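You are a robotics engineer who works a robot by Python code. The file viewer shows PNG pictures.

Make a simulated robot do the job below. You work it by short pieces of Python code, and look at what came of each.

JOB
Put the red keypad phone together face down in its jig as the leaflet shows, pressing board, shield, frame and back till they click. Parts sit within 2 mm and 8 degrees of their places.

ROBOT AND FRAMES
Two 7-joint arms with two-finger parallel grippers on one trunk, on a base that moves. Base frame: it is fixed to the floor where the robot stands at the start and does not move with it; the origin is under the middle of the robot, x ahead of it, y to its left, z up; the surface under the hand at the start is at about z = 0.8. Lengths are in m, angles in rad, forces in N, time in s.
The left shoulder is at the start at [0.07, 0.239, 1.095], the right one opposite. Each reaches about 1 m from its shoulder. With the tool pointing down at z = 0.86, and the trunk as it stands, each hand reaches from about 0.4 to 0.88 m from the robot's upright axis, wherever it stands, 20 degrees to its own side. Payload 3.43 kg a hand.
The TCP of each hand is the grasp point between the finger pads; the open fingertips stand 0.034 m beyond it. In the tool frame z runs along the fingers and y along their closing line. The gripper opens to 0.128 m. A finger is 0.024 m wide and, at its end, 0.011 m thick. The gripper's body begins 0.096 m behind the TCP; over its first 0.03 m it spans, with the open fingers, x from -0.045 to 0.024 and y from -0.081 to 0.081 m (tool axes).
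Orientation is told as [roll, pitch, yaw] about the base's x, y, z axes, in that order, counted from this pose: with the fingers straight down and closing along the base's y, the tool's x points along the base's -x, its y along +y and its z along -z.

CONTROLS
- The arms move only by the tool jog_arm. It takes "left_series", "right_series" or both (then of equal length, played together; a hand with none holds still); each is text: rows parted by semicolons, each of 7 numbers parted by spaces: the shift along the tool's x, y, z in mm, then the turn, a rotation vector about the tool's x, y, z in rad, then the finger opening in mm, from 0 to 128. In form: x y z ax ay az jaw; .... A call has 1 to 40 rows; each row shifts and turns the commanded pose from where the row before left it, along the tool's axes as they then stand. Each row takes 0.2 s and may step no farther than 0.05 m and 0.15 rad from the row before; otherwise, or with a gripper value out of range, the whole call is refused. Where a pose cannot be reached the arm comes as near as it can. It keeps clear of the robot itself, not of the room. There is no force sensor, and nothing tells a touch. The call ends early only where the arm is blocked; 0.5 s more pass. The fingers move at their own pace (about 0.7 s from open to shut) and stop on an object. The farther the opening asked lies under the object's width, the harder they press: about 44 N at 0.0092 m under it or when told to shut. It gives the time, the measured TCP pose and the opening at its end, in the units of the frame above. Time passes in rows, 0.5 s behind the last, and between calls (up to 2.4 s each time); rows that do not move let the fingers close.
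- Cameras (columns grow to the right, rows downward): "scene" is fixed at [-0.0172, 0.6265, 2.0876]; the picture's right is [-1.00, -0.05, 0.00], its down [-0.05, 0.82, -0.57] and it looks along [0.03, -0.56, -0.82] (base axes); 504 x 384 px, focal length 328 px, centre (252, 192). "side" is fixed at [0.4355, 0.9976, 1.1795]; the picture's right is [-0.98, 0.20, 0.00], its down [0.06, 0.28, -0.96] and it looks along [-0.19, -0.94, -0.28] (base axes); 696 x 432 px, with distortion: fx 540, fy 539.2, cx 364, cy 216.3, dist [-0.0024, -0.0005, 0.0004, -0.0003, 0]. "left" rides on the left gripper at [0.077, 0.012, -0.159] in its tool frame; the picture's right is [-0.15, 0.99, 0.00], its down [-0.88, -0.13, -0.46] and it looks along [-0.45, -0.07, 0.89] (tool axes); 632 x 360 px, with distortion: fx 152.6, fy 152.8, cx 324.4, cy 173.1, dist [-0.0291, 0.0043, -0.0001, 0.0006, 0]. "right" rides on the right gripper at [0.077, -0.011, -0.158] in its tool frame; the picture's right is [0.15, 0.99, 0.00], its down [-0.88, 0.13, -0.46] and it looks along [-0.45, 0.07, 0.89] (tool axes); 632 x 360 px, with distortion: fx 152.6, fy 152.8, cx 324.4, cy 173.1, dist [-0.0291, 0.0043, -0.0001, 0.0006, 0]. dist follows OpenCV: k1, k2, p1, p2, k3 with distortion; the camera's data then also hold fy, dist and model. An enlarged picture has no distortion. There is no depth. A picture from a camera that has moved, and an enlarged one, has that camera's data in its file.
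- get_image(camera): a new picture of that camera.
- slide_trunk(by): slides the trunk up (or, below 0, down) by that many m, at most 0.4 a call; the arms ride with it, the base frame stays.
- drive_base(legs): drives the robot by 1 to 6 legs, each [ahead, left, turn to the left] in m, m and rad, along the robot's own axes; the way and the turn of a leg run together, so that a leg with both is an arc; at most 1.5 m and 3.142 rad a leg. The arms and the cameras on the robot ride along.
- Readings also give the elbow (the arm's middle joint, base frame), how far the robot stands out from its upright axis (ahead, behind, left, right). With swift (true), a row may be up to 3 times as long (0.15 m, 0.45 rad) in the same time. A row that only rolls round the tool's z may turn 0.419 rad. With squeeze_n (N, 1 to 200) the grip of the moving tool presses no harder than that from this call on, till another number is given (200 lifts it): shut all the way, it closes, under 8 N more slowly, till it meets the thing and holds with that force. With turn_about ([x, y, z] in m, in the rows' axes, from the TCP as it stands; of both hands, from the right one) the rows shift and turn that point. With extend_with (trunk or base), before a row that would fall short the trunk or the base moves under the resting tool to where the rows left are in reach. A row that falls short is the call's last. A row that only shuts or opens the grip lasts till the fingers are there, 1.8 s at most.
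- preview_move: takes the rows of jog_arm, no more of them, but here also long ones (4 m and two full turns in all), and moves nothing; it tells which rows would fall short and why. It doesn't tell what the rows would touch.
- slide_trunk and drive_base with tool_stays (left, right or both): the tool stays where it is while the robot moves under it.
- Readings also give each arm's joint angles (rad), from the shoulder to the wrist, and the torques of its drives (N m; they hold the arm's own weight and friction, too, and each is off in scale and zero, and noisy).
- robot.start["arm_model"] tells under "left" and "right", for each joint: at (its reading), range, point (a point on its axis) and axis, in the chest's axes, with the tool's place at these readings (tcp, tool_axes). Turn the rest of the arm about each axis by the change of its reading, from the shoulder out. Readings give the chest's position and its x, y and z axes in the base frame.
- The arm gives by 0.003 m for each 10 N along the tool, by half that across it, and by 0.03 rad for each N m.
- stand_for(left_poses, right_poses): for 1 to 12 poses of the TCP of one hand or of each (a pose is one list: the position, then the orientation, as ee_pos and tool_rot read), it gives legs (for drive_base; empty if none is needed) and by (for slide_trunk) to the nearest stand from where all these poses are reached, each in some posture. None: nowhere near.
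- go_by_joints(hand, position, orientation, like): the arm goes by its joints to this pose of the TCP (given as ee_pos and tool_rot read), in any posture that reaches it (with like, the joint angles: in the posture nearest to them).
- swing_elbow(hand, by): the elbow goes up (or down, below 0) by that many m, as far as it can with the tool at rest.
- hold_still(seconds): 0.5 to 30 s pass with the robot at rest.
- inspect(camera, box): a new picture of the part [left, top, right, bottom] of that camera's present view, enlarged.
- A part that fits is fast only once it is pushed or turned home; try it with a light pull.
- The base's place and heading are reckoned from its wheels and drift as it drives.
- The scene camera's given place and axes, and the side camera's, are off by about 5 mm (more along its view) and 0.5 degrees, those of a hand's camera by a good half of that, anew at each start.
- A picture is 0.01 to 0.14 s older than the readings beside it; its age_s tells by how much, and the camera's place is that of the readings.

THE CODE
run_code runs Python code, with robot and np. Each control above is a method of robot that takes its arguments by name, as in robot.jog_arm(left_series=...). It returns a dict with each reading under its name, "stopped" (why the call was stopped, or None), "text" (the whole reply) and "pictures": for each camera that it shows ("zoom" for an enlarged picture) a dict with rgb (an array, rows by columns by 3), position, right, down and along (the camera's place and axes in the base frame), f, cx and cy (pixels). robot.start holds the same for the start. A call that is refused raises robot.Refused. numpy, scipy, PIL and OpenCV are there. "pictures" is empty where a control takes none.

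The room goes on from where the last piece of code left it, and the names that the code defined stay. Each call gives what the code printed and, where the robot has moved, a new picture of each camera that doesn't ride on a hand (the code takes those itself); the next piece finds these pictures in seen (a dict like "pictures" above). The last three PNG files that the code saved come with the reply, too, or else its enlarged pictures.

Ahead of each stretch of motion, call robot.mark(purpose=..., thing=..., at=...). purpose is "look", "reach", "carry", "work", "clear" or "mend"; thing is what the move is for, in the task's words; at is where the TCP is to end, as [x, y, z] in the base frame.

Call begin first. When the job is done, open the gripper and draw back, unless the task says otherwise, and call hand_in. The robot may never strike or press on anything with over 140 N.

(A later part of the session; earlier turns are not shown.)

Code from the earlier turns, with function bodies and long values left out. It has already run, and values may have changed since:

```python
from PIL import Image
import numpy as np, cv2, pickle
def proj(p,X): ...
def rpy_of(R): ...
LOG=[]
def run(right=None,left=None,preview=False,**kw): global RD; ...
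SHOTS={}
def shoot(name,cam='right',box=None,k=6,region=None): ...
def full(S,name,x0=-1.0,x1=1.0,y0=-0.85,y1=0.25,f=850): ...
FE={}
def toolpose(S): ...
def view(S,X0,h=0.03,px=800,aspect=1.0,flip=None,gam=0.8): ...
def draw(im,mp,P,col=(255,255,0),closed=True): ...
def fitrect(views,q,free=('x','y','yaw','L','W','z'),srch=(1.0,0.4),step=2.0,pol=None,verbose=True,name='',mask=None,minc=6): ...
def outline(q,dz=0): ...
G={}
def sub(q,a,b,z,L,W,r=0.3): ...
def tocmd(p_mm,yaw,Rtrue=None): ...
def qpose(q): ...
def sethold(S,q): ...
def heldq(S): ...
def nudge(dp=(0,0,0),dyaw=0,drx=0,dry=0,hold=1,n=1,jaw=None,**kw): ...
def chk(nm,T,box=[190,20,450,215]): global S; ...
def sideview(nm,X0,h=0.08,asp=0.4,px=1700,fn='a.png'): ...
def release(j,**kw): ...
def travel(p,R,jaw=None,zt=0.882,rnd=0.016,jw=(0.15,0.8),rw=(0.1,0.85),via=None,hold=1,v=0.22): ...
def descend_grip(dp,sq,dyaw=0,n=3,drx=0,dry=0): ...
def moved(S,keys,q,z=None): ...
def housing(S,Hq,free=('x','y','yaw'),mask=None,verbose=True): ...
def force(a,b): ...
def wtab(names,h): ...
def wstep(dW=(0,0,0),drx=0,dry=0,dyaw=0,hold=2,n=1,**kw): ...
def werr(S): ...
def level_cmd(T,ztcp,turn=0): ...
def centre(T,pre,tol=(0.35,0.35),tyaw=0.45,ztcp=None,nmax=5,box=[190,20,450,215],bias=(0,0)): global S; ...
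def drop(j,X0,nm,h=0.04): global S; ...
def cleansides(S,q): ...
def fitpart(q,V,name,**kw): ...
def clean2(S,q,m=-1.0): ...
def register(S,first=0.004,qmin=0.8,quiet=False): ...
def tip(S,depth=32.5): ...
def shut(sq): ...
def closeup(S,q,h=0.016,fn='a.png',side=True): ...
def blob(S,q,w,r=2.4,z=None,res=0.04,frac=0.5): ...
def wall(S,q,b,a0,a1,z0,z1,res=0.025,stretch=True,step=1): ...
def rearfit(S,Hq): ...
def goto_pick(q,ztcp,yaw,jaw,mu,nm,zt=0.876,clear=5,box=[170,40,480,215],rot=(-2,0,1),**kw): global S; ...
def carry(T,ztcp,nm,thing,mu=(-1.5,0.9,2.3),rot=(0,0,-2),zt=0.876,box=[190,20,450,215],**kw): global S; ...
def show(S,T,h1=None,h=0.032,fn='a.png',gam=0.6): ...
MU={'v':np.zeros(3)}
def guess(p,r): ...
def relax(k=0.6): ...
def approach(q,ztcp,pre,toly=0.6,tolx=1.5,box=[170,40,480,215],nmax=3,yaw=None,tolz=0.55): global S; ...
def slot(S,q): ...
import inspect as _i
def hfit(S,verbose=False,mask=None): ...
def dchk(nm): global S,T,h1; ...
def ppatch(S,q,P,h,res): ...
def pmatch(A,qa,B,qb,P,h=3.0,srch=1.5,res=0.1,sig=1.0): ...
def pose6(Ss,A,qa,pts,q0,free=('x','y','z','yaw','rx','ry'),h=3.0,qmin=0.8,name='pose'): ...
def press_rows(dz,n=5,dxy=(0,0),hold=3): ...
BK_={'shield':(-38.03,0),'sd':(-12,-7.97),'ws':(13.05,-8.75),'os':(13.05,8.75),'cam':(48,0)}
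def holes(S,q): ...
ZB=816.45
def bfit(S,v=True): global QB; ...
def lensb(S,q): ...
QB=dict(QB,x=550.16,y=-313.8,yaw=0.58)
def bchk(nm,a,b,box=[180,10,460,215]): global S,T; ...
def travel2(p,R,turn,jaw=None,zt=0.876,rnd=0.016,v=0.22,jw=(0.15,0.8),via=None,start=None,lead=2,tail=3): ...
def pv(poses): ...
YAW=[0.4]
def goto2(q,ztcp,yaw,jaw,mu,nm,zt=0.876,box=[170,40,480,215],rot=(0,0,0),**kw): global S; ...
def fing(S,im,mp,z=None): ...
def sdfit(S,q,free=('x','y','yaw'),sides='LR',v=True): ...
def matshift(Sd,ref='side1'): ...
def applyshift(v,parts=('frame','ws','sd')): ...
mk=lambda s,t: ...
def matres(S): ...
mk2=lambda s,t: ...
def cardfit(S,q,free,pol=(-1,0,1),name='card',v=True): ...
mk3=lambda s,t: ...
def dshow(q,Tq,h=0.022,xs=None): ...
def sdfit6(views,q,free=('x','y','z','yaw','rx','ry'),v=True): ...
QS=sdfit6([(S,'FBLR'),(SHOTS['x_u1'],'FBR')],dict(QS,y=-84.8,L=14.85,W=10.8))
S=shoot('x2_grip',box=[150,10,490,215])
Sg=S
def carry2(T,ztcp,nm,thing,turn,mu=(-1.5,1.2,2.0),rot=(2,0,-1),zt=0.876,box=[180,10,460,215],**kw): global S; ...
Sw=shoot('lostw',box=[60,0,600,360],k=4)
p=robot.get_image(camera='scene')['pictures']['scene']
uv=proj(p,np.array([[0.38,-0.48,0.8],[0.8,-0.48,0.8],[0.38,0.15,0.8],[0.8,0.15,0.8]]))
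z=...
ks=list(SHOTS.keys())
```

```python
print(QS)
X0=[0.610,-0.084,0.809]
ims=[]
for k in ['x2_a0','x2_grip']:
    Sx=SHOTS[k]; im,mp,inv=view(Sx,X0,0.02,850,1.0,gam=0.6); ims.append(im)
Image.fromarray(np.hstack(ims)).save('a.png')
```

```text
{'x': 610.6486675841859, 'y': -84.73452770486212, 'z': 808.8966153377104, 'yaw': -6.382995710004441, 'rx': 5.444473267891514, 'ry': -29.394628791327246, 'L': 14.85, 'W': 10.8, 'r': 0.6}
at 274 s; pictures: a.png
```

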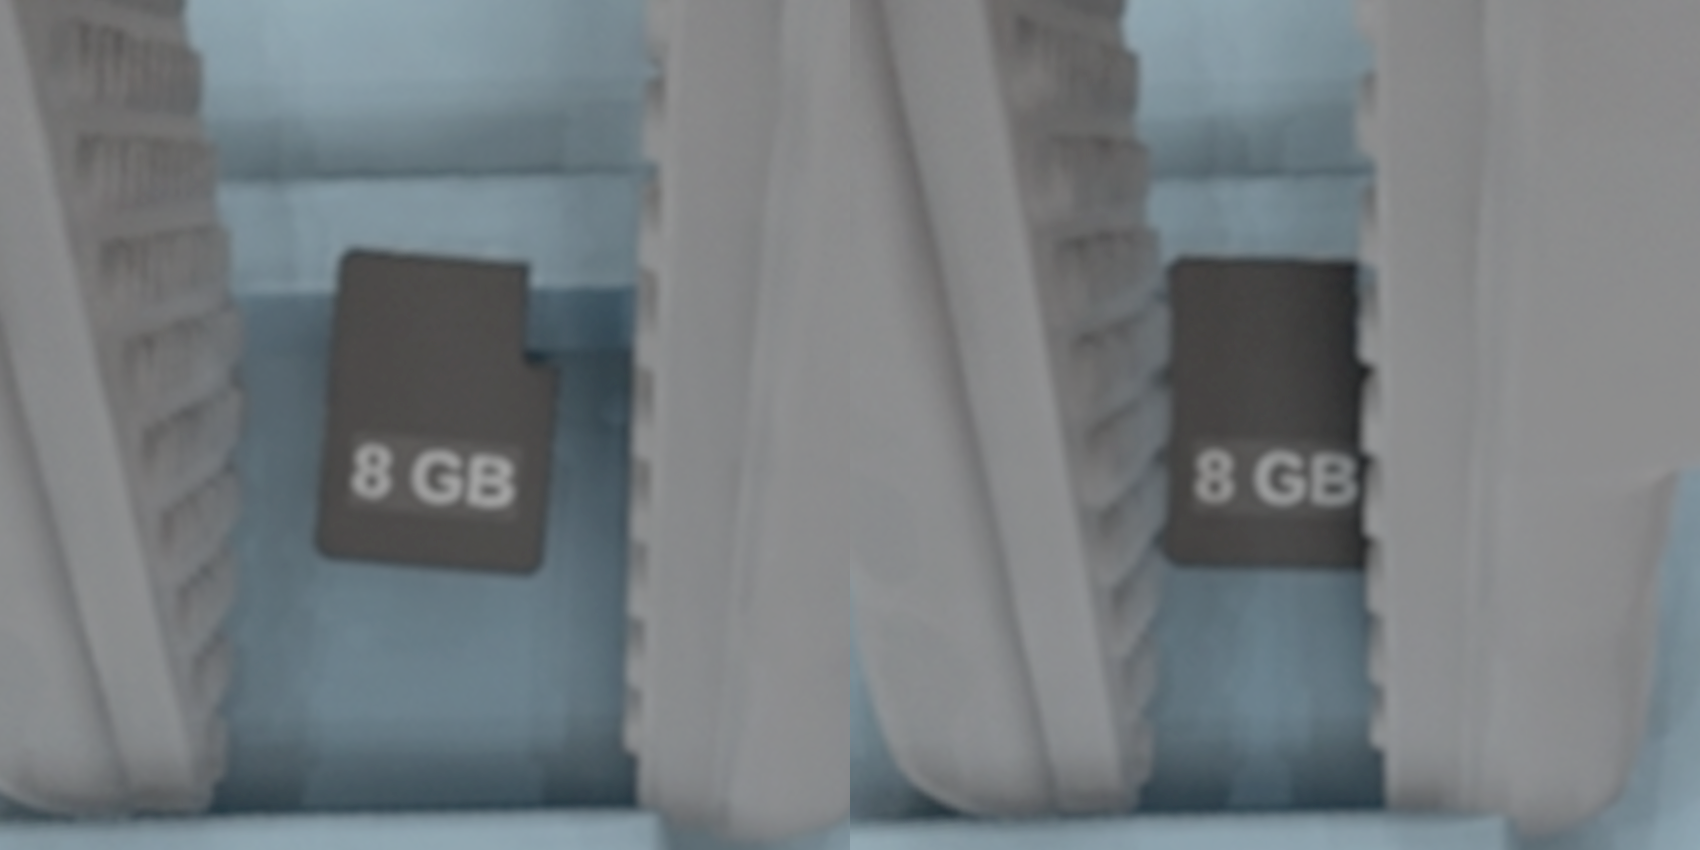

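```python
prev=None; out=[]
for c,R,j,r in LOG:
    out.append(f"{r['t']:.0f}:{j:.1f}>{r['right_opening']*1000:.1f}")
print(' '.join(out))
```

```text
4:105.0>105.2 6:85.0>84.9 7:68.0>67.8 9:0.0>51.0 14:0.0>51.0 14:0.0>51.0 15:0.0>51.0 17:0.0>51.0 21:0.0>51.0 21:0.0>51.0 22:0.0>51.0 23:0.0>51.0 24:0.0>51.0 24:0.0>51.0 25:0.0>51.0 26:62.0>62.2 30:47.0>47.3 32:0.0>40.3 36:0.0>40.3 36:0.0>40.3 37:0.0>40.3 38:0.0>40.3 39:0.0>40.3 40:0.0>40.3 40:48.0>48.4 45:45.0>46.1 47:0.0>38.5 52:0.0>38.5 52:0.0>38.5 53:0.0>38.5 53:0.0>38.5 54:0.0>38.5 56:0.0>38.5 57:0.0>38.5 58:46.0>46.1 62:16.0>16.2 63:16.0>16.2 64:16.0>16.2 64:0.0>8.6 69:0.0>8.6 69:16.0>15.7 74:16.0>15.7 75:16.0>15.7 76:0.0>6.8 77:13.0>13.1 78:0.0>6.9 82:0.0>6.9 83:0.0>6.9 84:0.0>6.9 85:14.0>13.9 90:21.0>20.6 91:21.0>20.6 93:0.0>14.4 98:0.0>14.4 99:0.0>14.4 100:0.0>14.4 101:0.0>14.4 102:21.0>19.6 106:46.0>45.6 107:46.0>45.6 108:46.0>45.6 109:0.0>38.6 112:0.0>38.6 113:0.0>38.6 114:0.0>38.6 115:0.0>38.6 116:0.0>38.6 118:0.0>38.6 119:0.0>38.6 120:46.0>45.4 123:55.0>54.9 125:55.0>54.9 126:55.0>54.9 127:0.0>46.9 131:0.0>46.9 132:54.0>54.0 137:0.0>0.0 141:35.0>35.0 142:35.0>35.0 144:0.0>27.7 148:0.0>27.7 148:34.0>33.6 152:0.0>0.4 153:0.0>0.4 157:15.0>15.1 158:15.0>15.1 159:0.0>7.9 163:0.0>7.3 164:0.0>7.3 165:15.0>15.5 165:8.3>7.8 166:15.0>15.1 170:21.0>21.1 172:21.0>21.0 173:0.0>0.4 212:0.0>0.4 212:9.0>9.1 224:22.0>22.2 224:22.0>22.2 225:14.6>14.4 245:3.5>4.0 249:22.0>21.0 250:22.0>21.0 251:14.0>14.3 254:14.0>14.5 255:14.0>14.5 256:14.0>14.5 257:21.0>20.6 259:4.0>4.4 261:0.0>0.1 262:0.0>0.1 264:0.0>0.1 265:0.0>0.1 268:18.0>18.4 270:18.0>18.4 271:10.1>10.1 274:10.1>9.3
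at 274 s; pictures: none, as the robot has not moved
```

```python
Sd,im,mp,inv=sideview('fprof',[0.529,-0.306,0.826],h=0.025,asp=0.7,px=1200,fn='a.png')
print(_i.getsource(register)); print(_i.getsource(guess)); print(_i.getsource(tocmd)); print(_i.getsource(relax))
Sg=SHOTS['x2_grip']; print(tip(Sg,34.9), np.degrees(rpy_of(toolpose(Sg)[1])))
q=sdfit6([('lost2','FBLR')],QS,free=('x','y','yaw'))
```

```text
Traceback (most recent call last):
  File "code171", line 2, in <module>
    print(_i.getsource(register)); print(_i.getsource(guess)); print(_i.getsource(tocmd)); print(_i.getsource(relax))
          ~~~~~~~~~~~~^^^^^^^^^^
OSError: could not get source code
at 274 s; pictures: a.png
```

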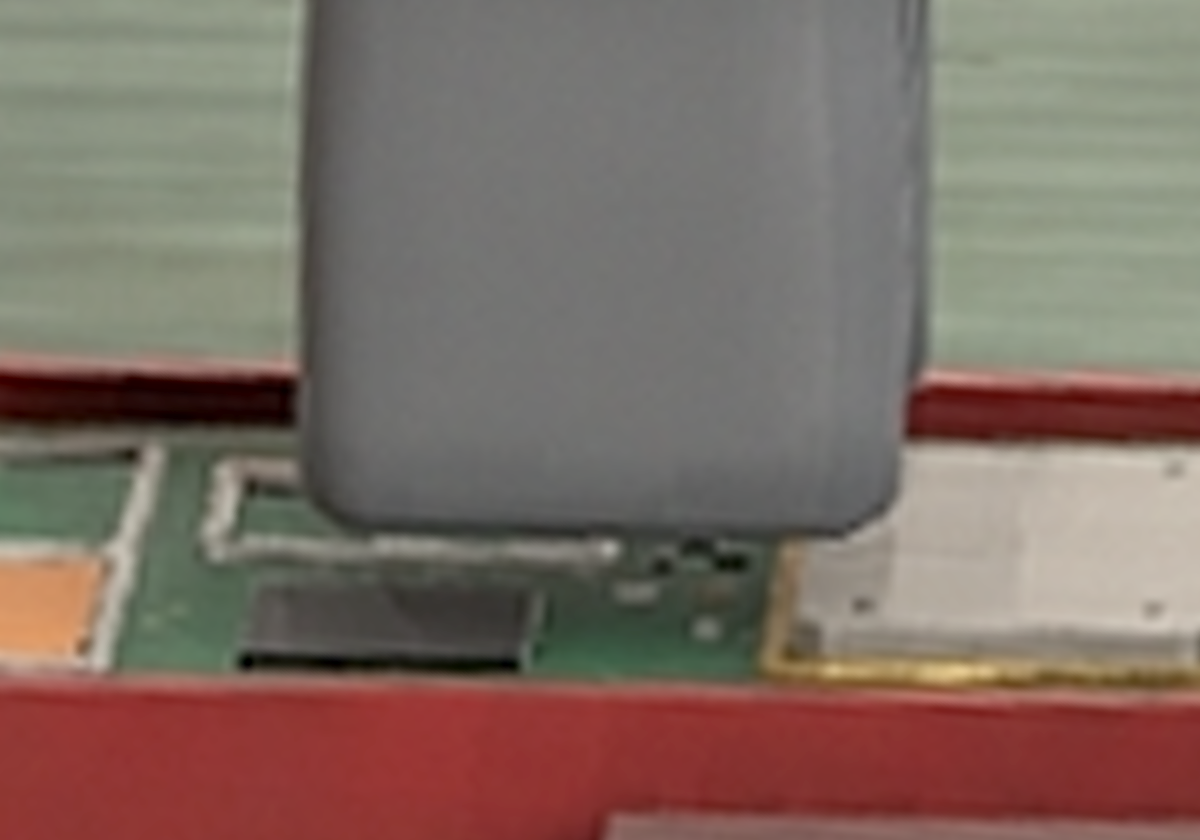

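```python
Sg=SHOTS['x2_grip']; print(tip(Sg,34.9), np.degrees(rpy_of(toolpose(Sg)[1])))
q=sdfit6([('lost2','FBLR')],QS,free=('x','y','yaw'))
print(FE.keys() if isinstance(FE,dict) else type(FE))
```

```text
(array([602.7551, -83.7949, 806.5139]), np.float64(841.4135809421846)) [ 0.1789 -0.1546 -2.4625]
sd x=609.84 y=-84.07 z=808.90 yaw=-1.54 rx=5.44 ry=-29.39 L=14.85 W=10.80 r=0.60  | lost2 F14:+0.02 B16:+0.02 L4:-0.04 R6:-0.01
dict_keys(['b1', 'b2', 'b3', 'b4', 'b5', 'b6', 'b7', 'b8', 'b9', 'b10', 'b11', 'k1', 'k2', 'k3', 'k4', 'k5', 'd1', 'd2', 'os', 'ws', 'sd', 's1', 's2', 's3', 's4', 'gr', 'l1', 'l2', 'l3', 'l4', 'ear', 'tor', 'mic', 'fc', 'cam', 't1', 't2', 't3', 't4', 't5', 't6', 't7', 't8', 't9', 't10', 'spk', 'rng', 'vib', 'L0.02_0.00', 'L0.02_-0.06', 'L0.02_-0.12', 'L0.02_-0.18', 'L0.02_-0.24', 'L0.02_-0.30', 'L0.02_-0.36', 'L0.07_0.00', 'L0.07_-0.18', 'L0.07_-0.30', 'L0.11_0.00', 'L0.11_-0.18', 'L0.11_-0.24', 'L0.15_-0.18', 'u3', 'u4', 'u6', 'u7', 'u8', 'u9', 'u10', 'u11', 'u12', 'u13', 'u14', 'u15', 'u16', 'u17', 'u18', 'u19', 'u20', 'u21', 'bat0', 'bat1', 'bat3', 'bat4', 'bat5', 'bat6'])
at 274 s; pictures: none, as the robot has not moved
```

```python
robot.mark(purpose='mend',thing='SD card',at=[0.6029,-0.0841,0.8397])
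goto2({'x':602.9,'y':-84.1},850.5,-2.0,18.0,(-1.0,2.2,1.9),'x3_hov',zt=0.872,rnd=0.012)
print(tip(S,34.9))
QS=sdfit6([(S,'FBLR'),('lost2','FBLR')],q)
im,mp,inv=view(S,[0.606,-0.084,0.809],0.026,1100,0.9,gam=0.6); draw(im,mp,outline(QS)); fing(S,im,mp,z=805); Image.fromarray(im).save('a.png')
```

```text
t=277.6 n=13 cmd [603.9 -86.3 848.6] read-cmd [-2.2  2.8  0.9] rot [1.1 4.  1.9] open 18.5 stopped None
x3_hov n 8 median 0.123 bad [] edges {'rd2': (10, 0.07), 'jig': (4, 0.22), 'rh1': (5, 0.21), 'mat': (31, 0.1), 'rd1': (12, 0.15), 'rk1': (13, 0.17), 'rk2': (9, 0.12), 'rb': (18, 0.03)}
x3_hov tool [601.9  -83.97 849.92] rpy deg [ 0.02 -0.17 -1.94] err [-2.    2.33  1.32] [ 0.3 -3.   1. ]
(array([602.0073, -83.9548, 815.0241]), np.float64(849.9239589486411))
sd x=610.06 y=-84.71 z=808.67 yaw=-1.18 rx=4.42 ry=-26.23 L=14.85 W=10.80 r=0.60  | x3_hov F14:+0.04 B16:-0.08 L22:+0.04 R15:+0.06 | lost2 F11:-0.05 B16:+0.11 L6:-0.02 R4:+0.01
at 278 s; pictures: scene, side, a.png
```

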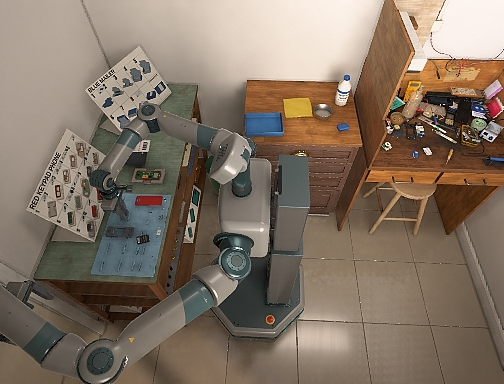

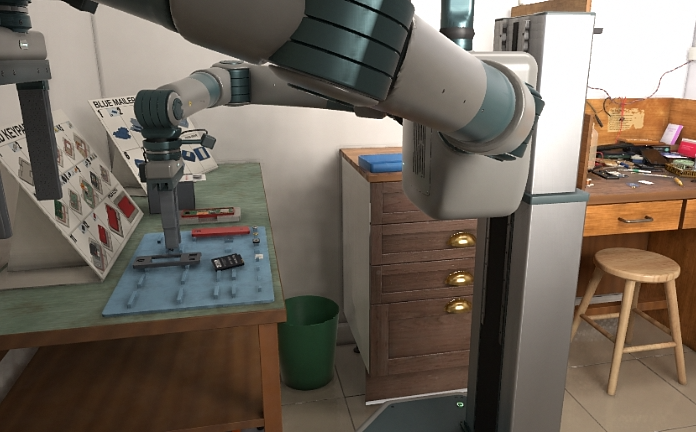

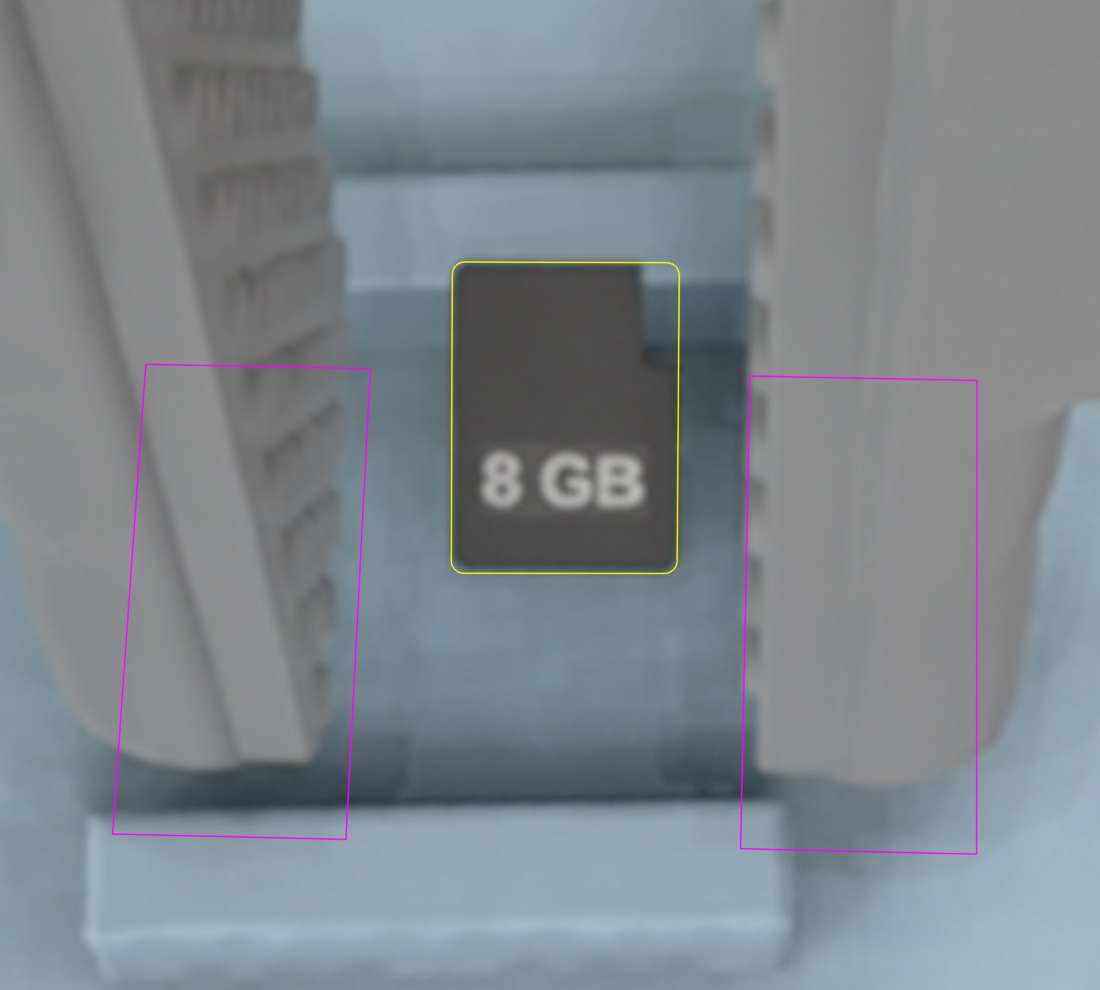

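```python
MU['v']=np.array([-1.6,1.6,1.4])
approach({'x':602.9,'y':-84.5},839.7,'x3_a',toly=0.7,tolx=0.8,tolz=0.45,nmax=1,yaw=-1.0)
YAW[0]=-1.0
print(tip(S,34.9)); 
q2_=sdfit6([(S,'FBLR')],QS,free=('x','y','yaw'))
im,mp,inv=view(S,[0.606,-0.084,0.809],0.026,1100,0.9,gam=0.6); draw(im,mp,outline(q2_)); Image.fromarray(im).save('a.png')
sideview('x3_s',[0.606,-0.080,0.809],h=0.03,asp=0.6,px=1100,fn='b.png')
```

```text
to go (tool x,y) [-0.92 -0.51] z -10.22 yaw 0.94
t=278.9 n=6 cmd [604.56 -86.4  838.34] read-cmd [-3.06  2.7   1.86] rot [-0.1 -3.   1.4] open 18.5 stopped None
x3_a0 n 8 median 0.124 bad [] edges {'rd2': (9, 0.04), 'jig': (3, 0.13), 'rh1': (2, 0.07), 'mat': (7, 0.23), 'rd1': (12, 0.14), 'rk1': (10, 0.17), 'rk2': (5, 0.16), 'rb': (18, 0.03)}
x3_a0 tool [602.47 -83.94 839.69] rpy deg [ 0.03 -0.62 -1.08] err [-2.09  2.46  1.35] [  0.4 -10.8  -0.3]
   to go (tool x,y) [-0.09 -0.57] z 0.01 yaw 0.08
(array([602.8458, -83.9276, 804.7957]), np.float64(839.6936192015689))
sd x=610.18 y=-84.84 z=808.67 yaw=-1.39 rx=4.42 ry=-26.23 L=14.85 W=10.80 r=0.60  | x3_a0 F14:-0.01 B16:-0.01 L22:+0.06 R15:+0.07
at 279 s; pictures: scene, side, a.png, b.png
```

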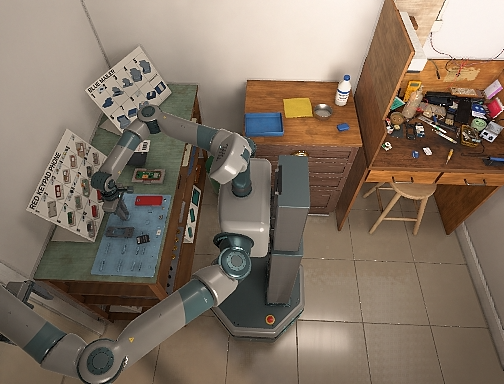

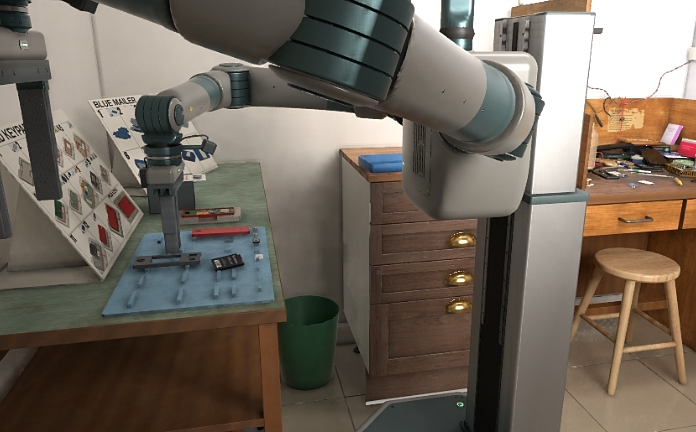

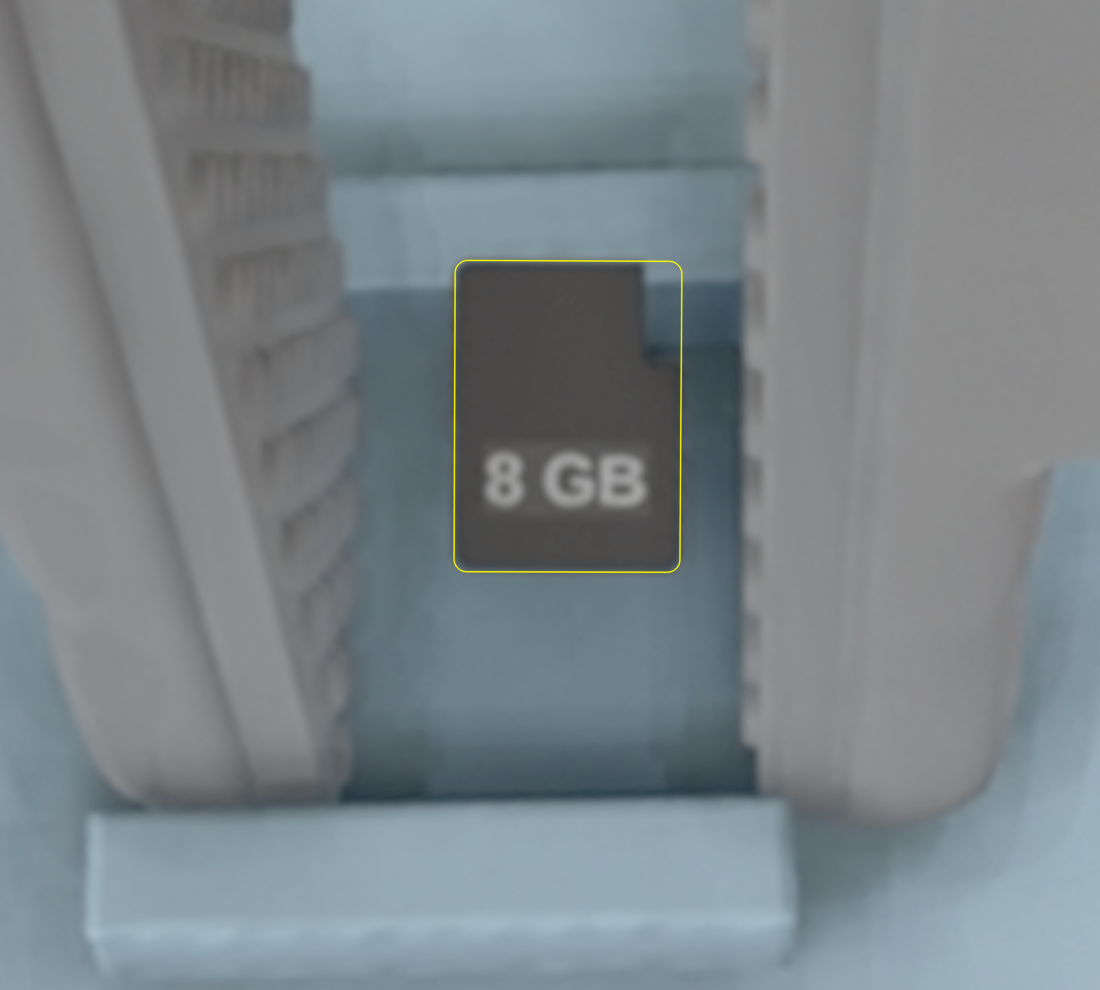

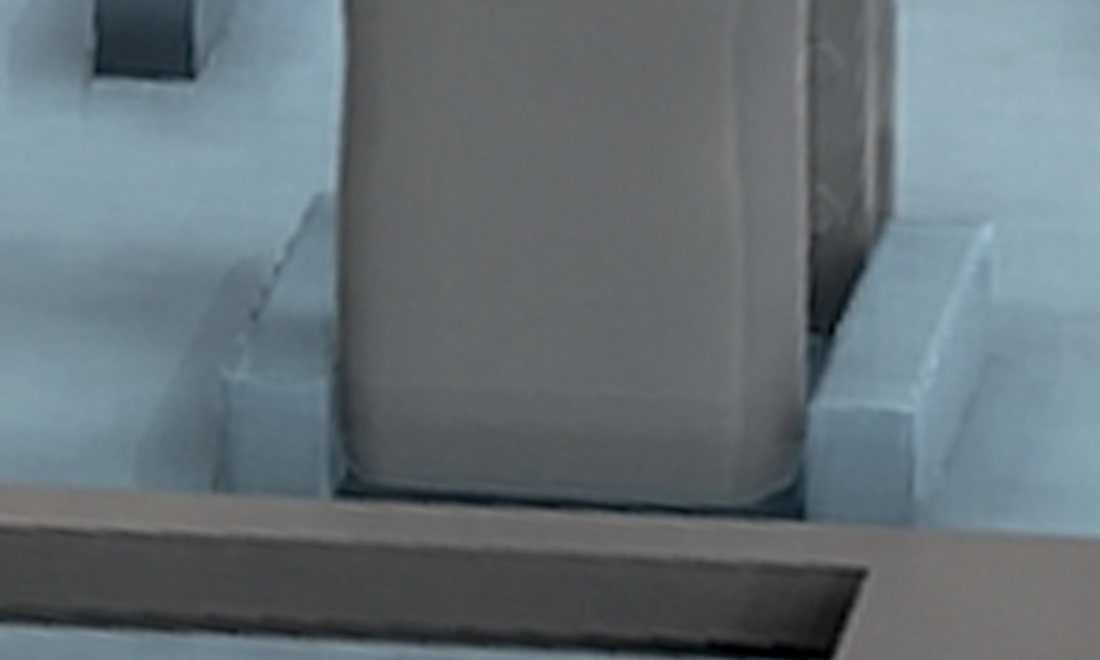

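```python
release(8.6,squeeze_n=1.5)
S=shoot('x3_grip',box=[170,40,480,215]); register(S,0.003)
im,mp,inv=view(S,[0.608,-0.084,0.809],0.02,1000,0.9,gam=0.6); draw(im,mp,outline(q2_)); Image.fromarray(im).save('a.png')
```

```text
t=279.7 n=1 cmd [604.56 -86.4  838.34] read-cmd [-2.86  2.4   2.16] rot [-1.  -1.  -1.6] open 10.4 stopped None
x3_grip n 9 median 0.153 bad ['t6'] edges {'rd2': (5, 0.04), 'jig': (3, 0.22), 'rh1': (2, 0.22), 'mat': (11, 0.11), 'rd1': (11, 0.26), 'rk1': (10, 0.19), 'rk2': (5, 0.13), 'rb': (18, 0.02)}
x3_grip tool [602.55 -84.13 839.78] rpy deg [-0.14 -0.52 -1.08] err [-2.01  2.28  1.43] [-2.5 -9.1 -0.4]
at 280 s; pictures: scene, side, a.png
```

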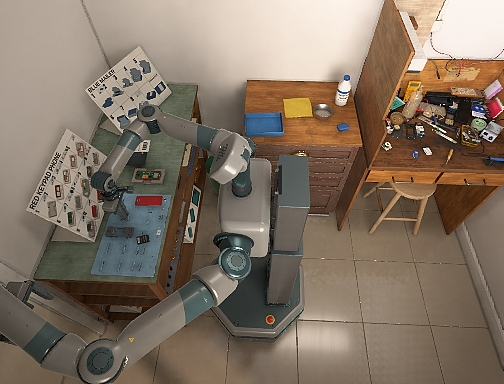

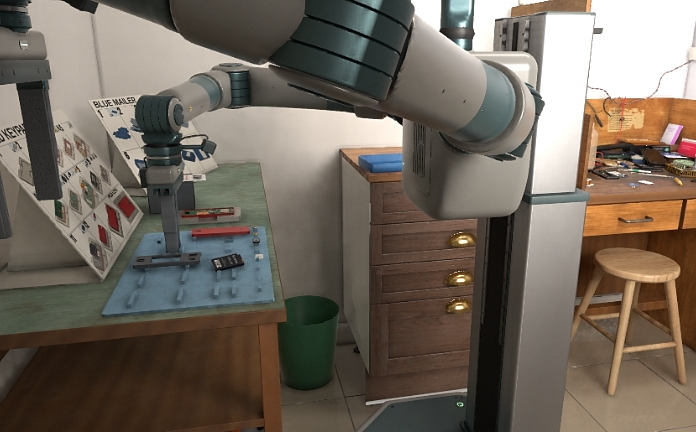

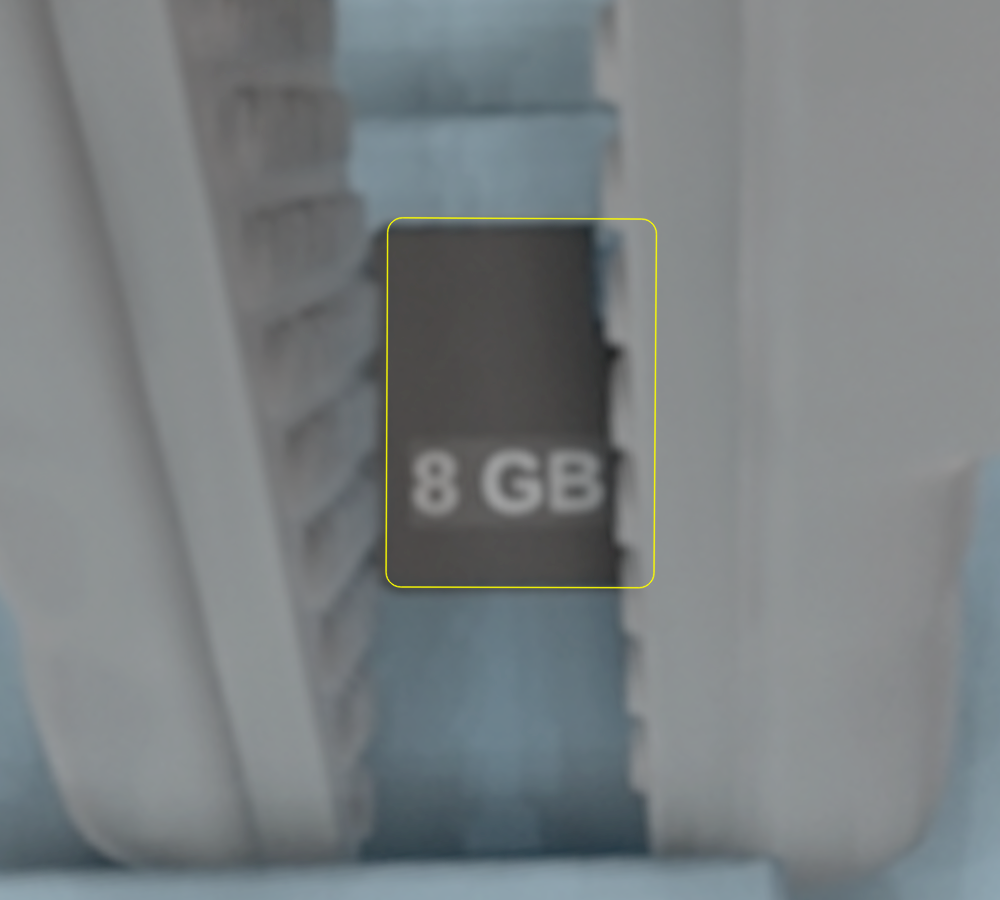

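```python
robot.mark(purpose='carry',thing='SD card',at=[0.531,-0.322,0.8545])
nudge((0,0,14),n=3,hold=1)
S=shoot('x3_up',box=[170,40,480,215]); register(S,0.004)
ims=[]
for k in ['x3_grip','x3_up']:
    Sx=SHOTS[k]; p,R=toolpose(Sx); X0=p+R@np.array([-0.006,0,0.031]); im,mp,inv=view(Sx,X0,0.016,800,1.0,gam=0.6); ims.append(im)
Image.fromarray(np.hstack(ims)).save('a.png')
sideview('x3_s',[0.606,-0.080,0.818],h=0.03,asp=0.6,px=1100,fn='b.png')
```

```text
t=280.9 n=4 cmd [604.56 -86.4  852.34] read-cmd [-2.86  3.   -0.24] rot [-1.   1.  -1.6] open 10.3 stopped None
x3_up n 8 median 0.127 bad [] edges {'rd2': (1, 0.0), 'jig': (5, 0.19), 'rh1': (7, 0.2), 'mat': (30, 0.08), 'rd1': (12, 0.17), 'rk1': (13, 0.15), 'rk2': (9, 0.08), 'rb': (18, 0.05)}
x3_up tool [602.31 -83.74 852.97] rpy deg [-0.2  -0.47 -1.08] err [-2.25  2.66  0.63] [-3.6 -8.1 -0.4]
at 281 s; pictures: scene, side, a.png, b.png
```

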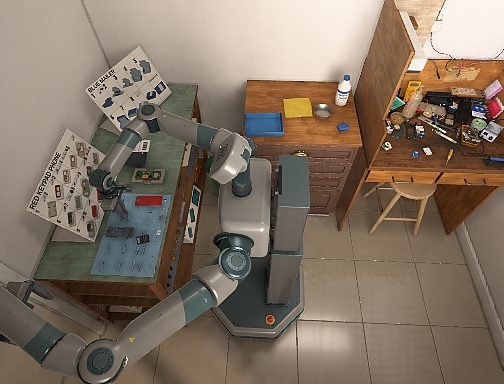

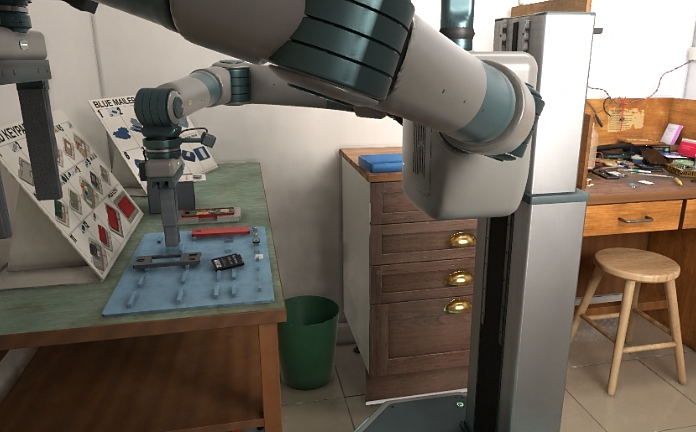

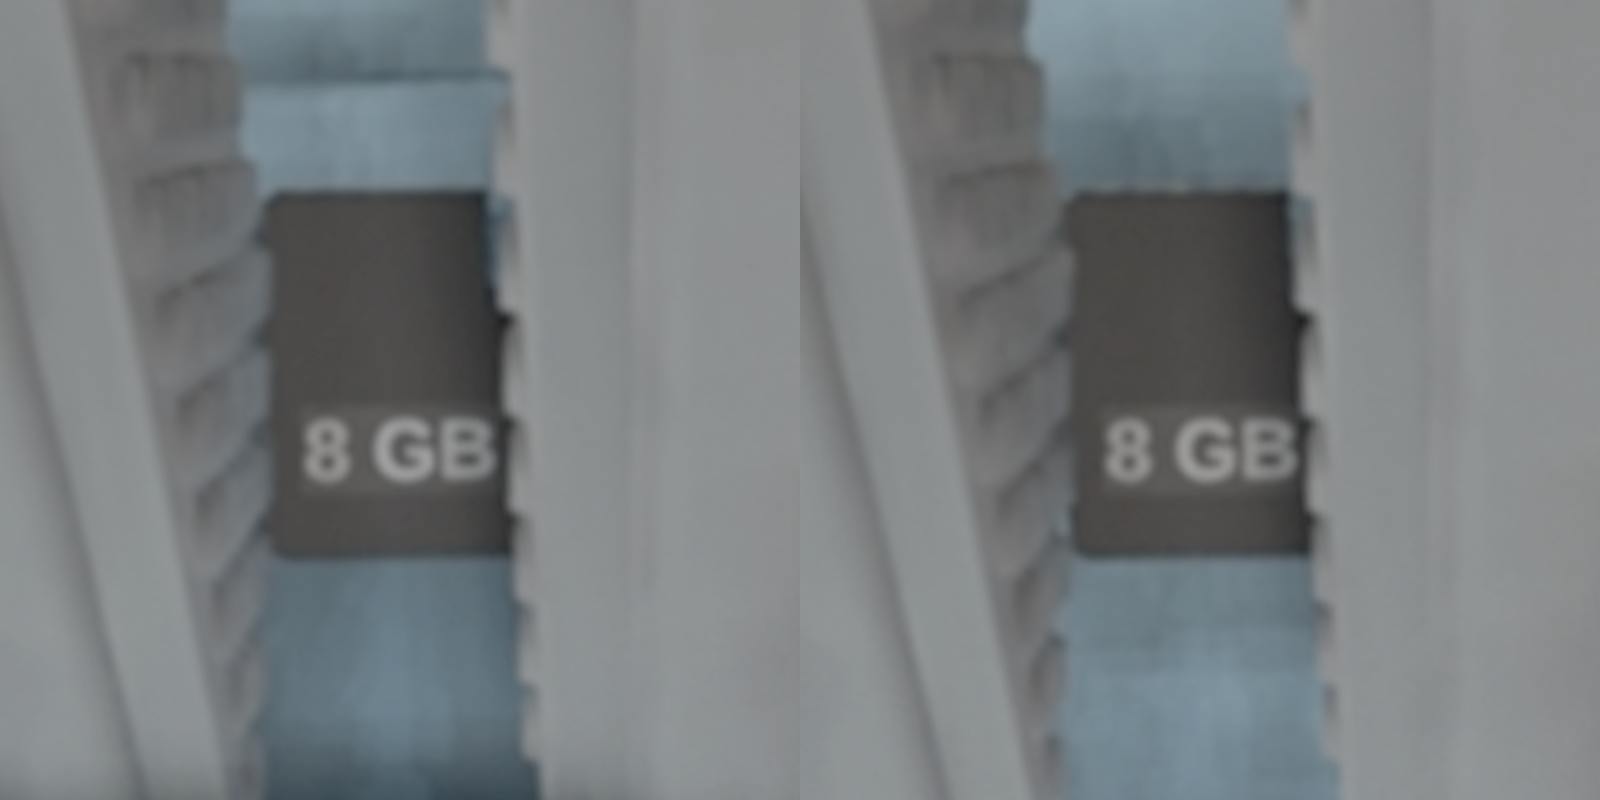

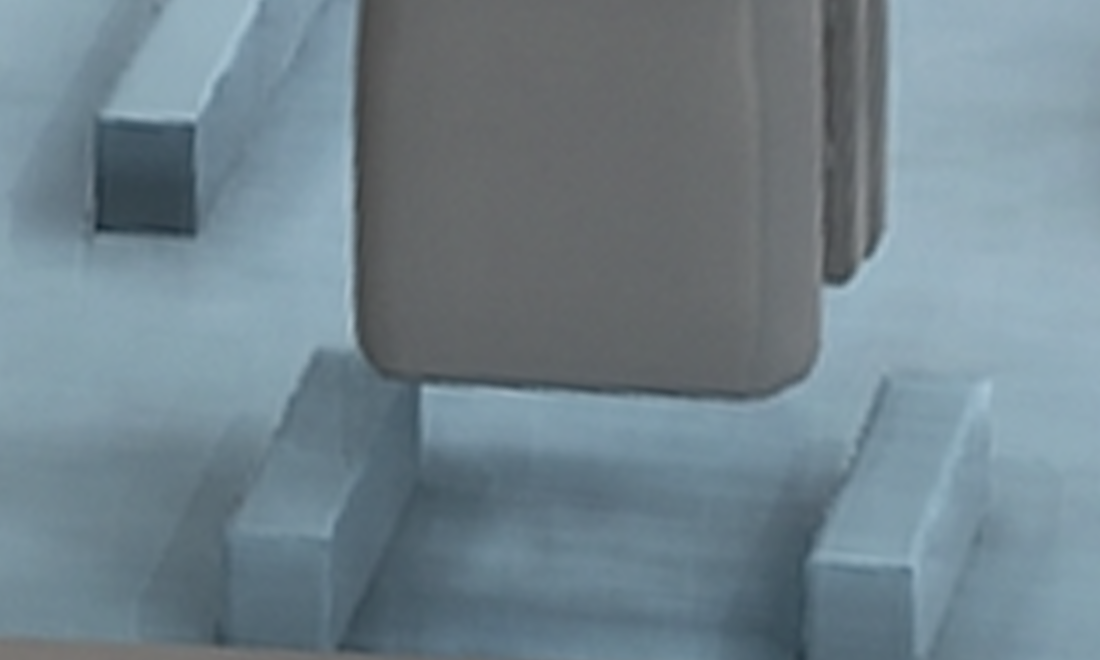

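```python
print(BK_)
robot.mark(purpose='carry',thing='SD card',at=[0.5302,-0.3217,0.8543])
goto2({'x':530.2,'y':-321.7},854.6,0.6,None,(-1.7,1.3,1.5),'x3_h1',zt=0.870,rnd=0.012,box=[190,20,450,215])
print(tip(S,34.9))
p,R=toolpose(S); X0=p+R@np.array([-0.006,0,0.031]); im,mp,inv=view(S,X0,0.02,1000,1.0,gam=0.6); Image.fromarray(im).save('a.png')
```

```text
{'shield': (-38.03, 0), 'sd': (-12, -7.97), 'ws': (13.05, -8.75), 'os': (13.05, 8.75), 'cam': (48, 0)}
t=284.2 n=13 cmd [ 531.9 -323.   853.1] read-cmd [-0.8  3.   0.2] rot [ 2.   0.  -2.5] open 10.3 stopped None
x3_h1 n 25 median 0.054 bad ['rng'] edges {'jig': (17, 0.04), 'rd1': (3, 0.28), 'mat': (2, 0.37)}
x3_h1 tool [ 531.22 -321.15  853.88] rpy deg [ 0.21 -0.22  0.51] err [-0.68  1.85  0.78] [ 3.7 -3.8 -1.5]
(array([ 531.3549, -321.02  ,  818.9785]), np.float64(853.8779970285054))
at 284 s; pictures: scene, side, a.png
```

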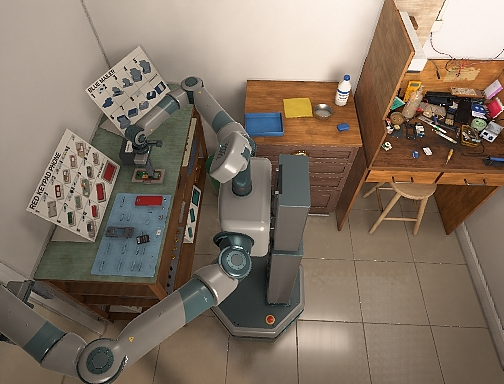

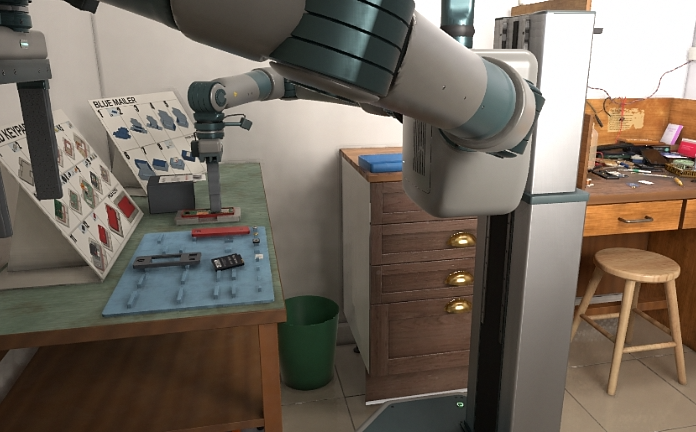

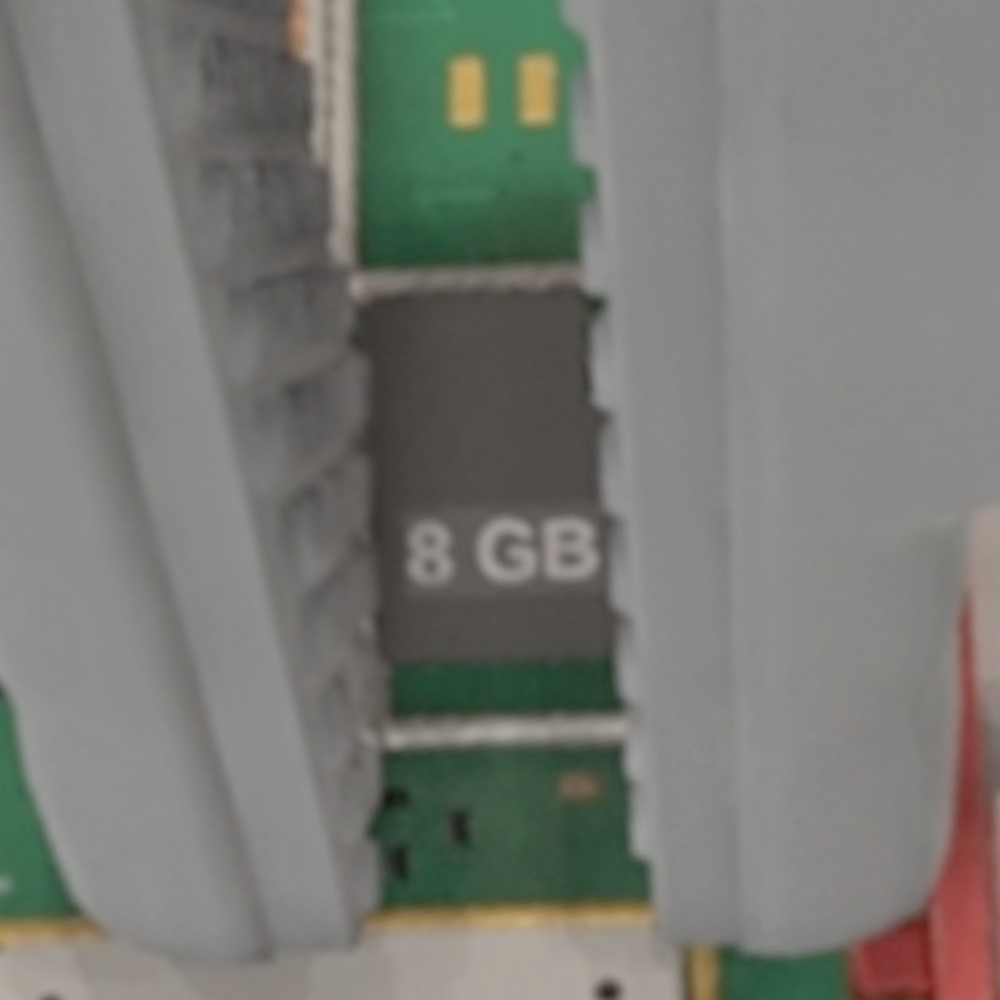

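```python
print(QB)
try: bfit(S)
except Exception as e: print('bfit',e)
T=sub(QB,-12,-7.97,ZB+1,15.6,11.6); print(T)
# card in hand: from the grip shot
Sg=SHOTS['x3_grip']
qg=fitrect([(Sg,'FB')],dict(q2_,y=-84.2,rx=2),free=('x',),step=0.6,srch=(0.9,0.35),mask=lambda s,t: abs(t)<3,pol=(1,1,1),minc=3,name='grip')
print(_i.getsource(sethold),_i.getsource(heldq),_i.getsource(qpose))
```

```text
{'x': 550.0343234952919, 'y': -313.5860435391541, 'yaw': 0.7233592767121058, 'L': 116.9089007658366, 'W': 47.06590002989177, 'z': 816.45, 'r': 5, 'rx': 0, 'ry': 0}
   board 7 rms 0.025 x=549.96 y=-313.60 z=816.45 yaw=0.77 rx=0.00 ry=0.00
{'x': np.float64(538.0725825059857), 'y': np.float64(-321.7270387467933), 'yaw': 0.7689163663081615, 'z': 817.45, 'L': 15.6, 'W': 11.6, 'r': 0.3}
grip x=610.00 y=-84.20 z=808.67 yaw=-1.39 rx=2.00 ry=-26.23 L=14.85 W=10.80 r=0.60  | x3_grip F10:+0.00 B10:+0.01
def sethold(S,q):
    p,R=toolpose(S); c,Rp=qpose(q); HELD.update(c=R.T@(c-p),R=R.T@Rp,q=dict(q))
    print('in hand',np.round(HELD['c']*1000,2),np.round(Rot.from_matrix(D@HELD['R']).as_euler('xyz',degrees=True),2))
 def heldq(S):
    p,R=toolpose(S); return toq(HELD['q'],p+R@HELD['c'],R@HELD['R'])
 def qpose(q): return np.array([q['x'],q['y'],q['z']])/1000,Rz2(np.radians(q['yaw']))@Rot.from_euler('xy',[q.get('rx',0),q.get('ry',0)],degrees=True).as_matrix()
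at 284 s; pictures: none, as the robot has not moved
```

```python
sethold(Sg,dict(qg,y=tip(Sg,31)[0][1]-0.1,yaw=-1.08,rx=0)); hq=heldq(S)
hq=fitrect([(S,'FB')],hq,free=('x','yaw'),step=0.6,srch=(0.9,0.35),mask=lambda s,t: abs(t)<3,pol=(1,1,1),minc=3,name='held')
c,Rp=qpose(hq); foot=(c+Rp@np.array([-7.45,0,-0.85])/1000)*1000
print('foot',foot,'wall',T['x']-7.8, 'dy',hq['y']-T['y'])
p,R=toolpose(S); X0=p+R@np.array([-0.006,0,0.031]); im,mp,inv=view(S,X0,0.02,1000,1.0,gam=0.6); draw(im,mp,outline(hq)); draw(im,mp,outline(T),(0,255,255)); Image.fromarray(im).save('a.png')
```

```text
in hand [-7.17  0.04 31.18] [  0.15 -25.71  -0.06]
held x=538.62 y=-320.93 z=822.73 yaw=-0.26 rx=0.38 ry=-25.93 L=14.85 W=10.80 r=0.60  | x3_h1 F10:+0.00
foot [ 532.2939 -320.8994  818.708 ] wall 530.2725825059857 dy 0.7932960709140957
at 284 s; pictures: a.png
```

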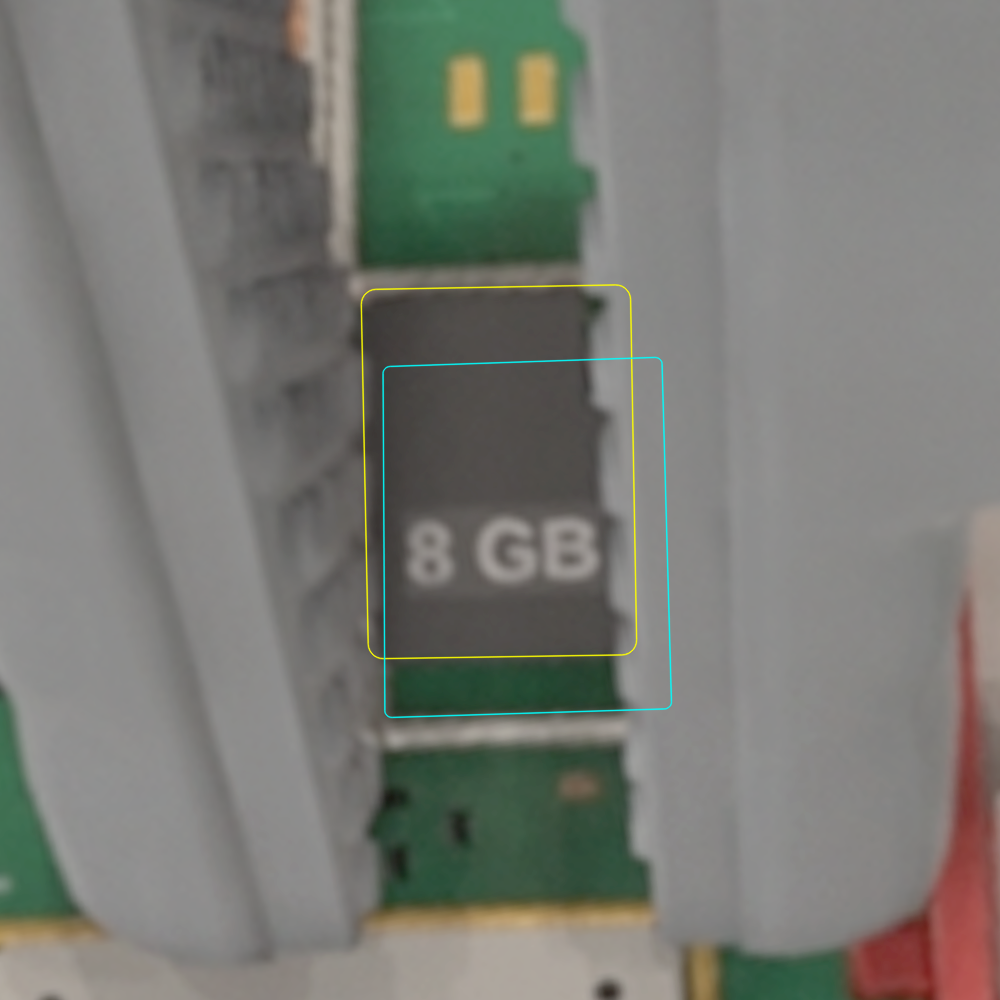

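```python
MU['v']=np.array([-1.3,1.5,1.4])
c0,z0=tip(S); tg={'x':c0[0]-1.4,'y':c0[1]-0.8}
approach(tg,854.2,'x3_b',toly=0.3,tolx=0.55,tolz=0.5,nmax=2,box=[190,20,450,215])
hq=heldq(S); c,Rp=qpose(hq); foot=(c+Rp@np.array([-7.45,0,-0.85])/1000)*1000
print('foot',foot,'wall',T['x']-7.8, 'dy',hq['y']-T['y'],tip(S,34.9))
p,R=toolpose(S); X0=p+R@np.array([-0.006,0,0.031]); im,mp,inv=view(S,X0,0.02,1000,1.0,gam=0.6); draw(im,mp,outline(hq)); draw(im,mp,outline(T),(0,255,255)); Image.fromarray(im).save('a.png')
```

```text
to go (tool x,y) [ 1.41 -0.79] z 0.32 yaw 0.00
t=285.1 n=4 cmd [ 530.87 -323.59  853.16] read-cmd [-0.17  2.89 -0.36] rot [ 2.  -2.  -2.5] open 10.3 stopped None
x3_b0 n 25 median 0.060 bad ['rng'] edges {'jig': (16, 0.05), 'rd1': (3, 0.21), 'mat': (3, 0.37)}
x3_b0 tool [ 530.45 -320.88  854.01] rpy deg [ 0.23 -0.22  0.49] err [-0.42  2.71  0.85] [ 4.  -3.8 -1.9]
   to go (tool x,y) [ 0.64 -1.07] z 0.19 yaw 0.00
t=286.0 n=4 cmd [ 530.51 -324.3   853.16] read-cmd [ 0.29  2.3  -0.36] rot [ 2.  -2.  -2.5] open 10.3 stopped None
x3_b1 n 25 median 0.058 bad ['rng'] edges {'jig': (18, 0.05), 'rd1': (3, 0.18), 'mat': (2, 0.37)}
x3_b1 tool [ 530.43 -321.96  854.2 ] rpy deg [ 0.23 -0.24  0.49] err [-0.08  2.34  1.04] [ 4.1 -4.1 -1.9]
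   to go (tool x,y) [0.62 0.  ] z 0.00 yaw 0.00
foot [ 531.3994 -321.7653  819.0275] wall 530.2725825059857 dy -0.009804086199153517 (array([ 530.5715, -321.8185,  819.2977]), np.float64(854.197129821803))
at 286 s; pictures: scene, side, a.png
```

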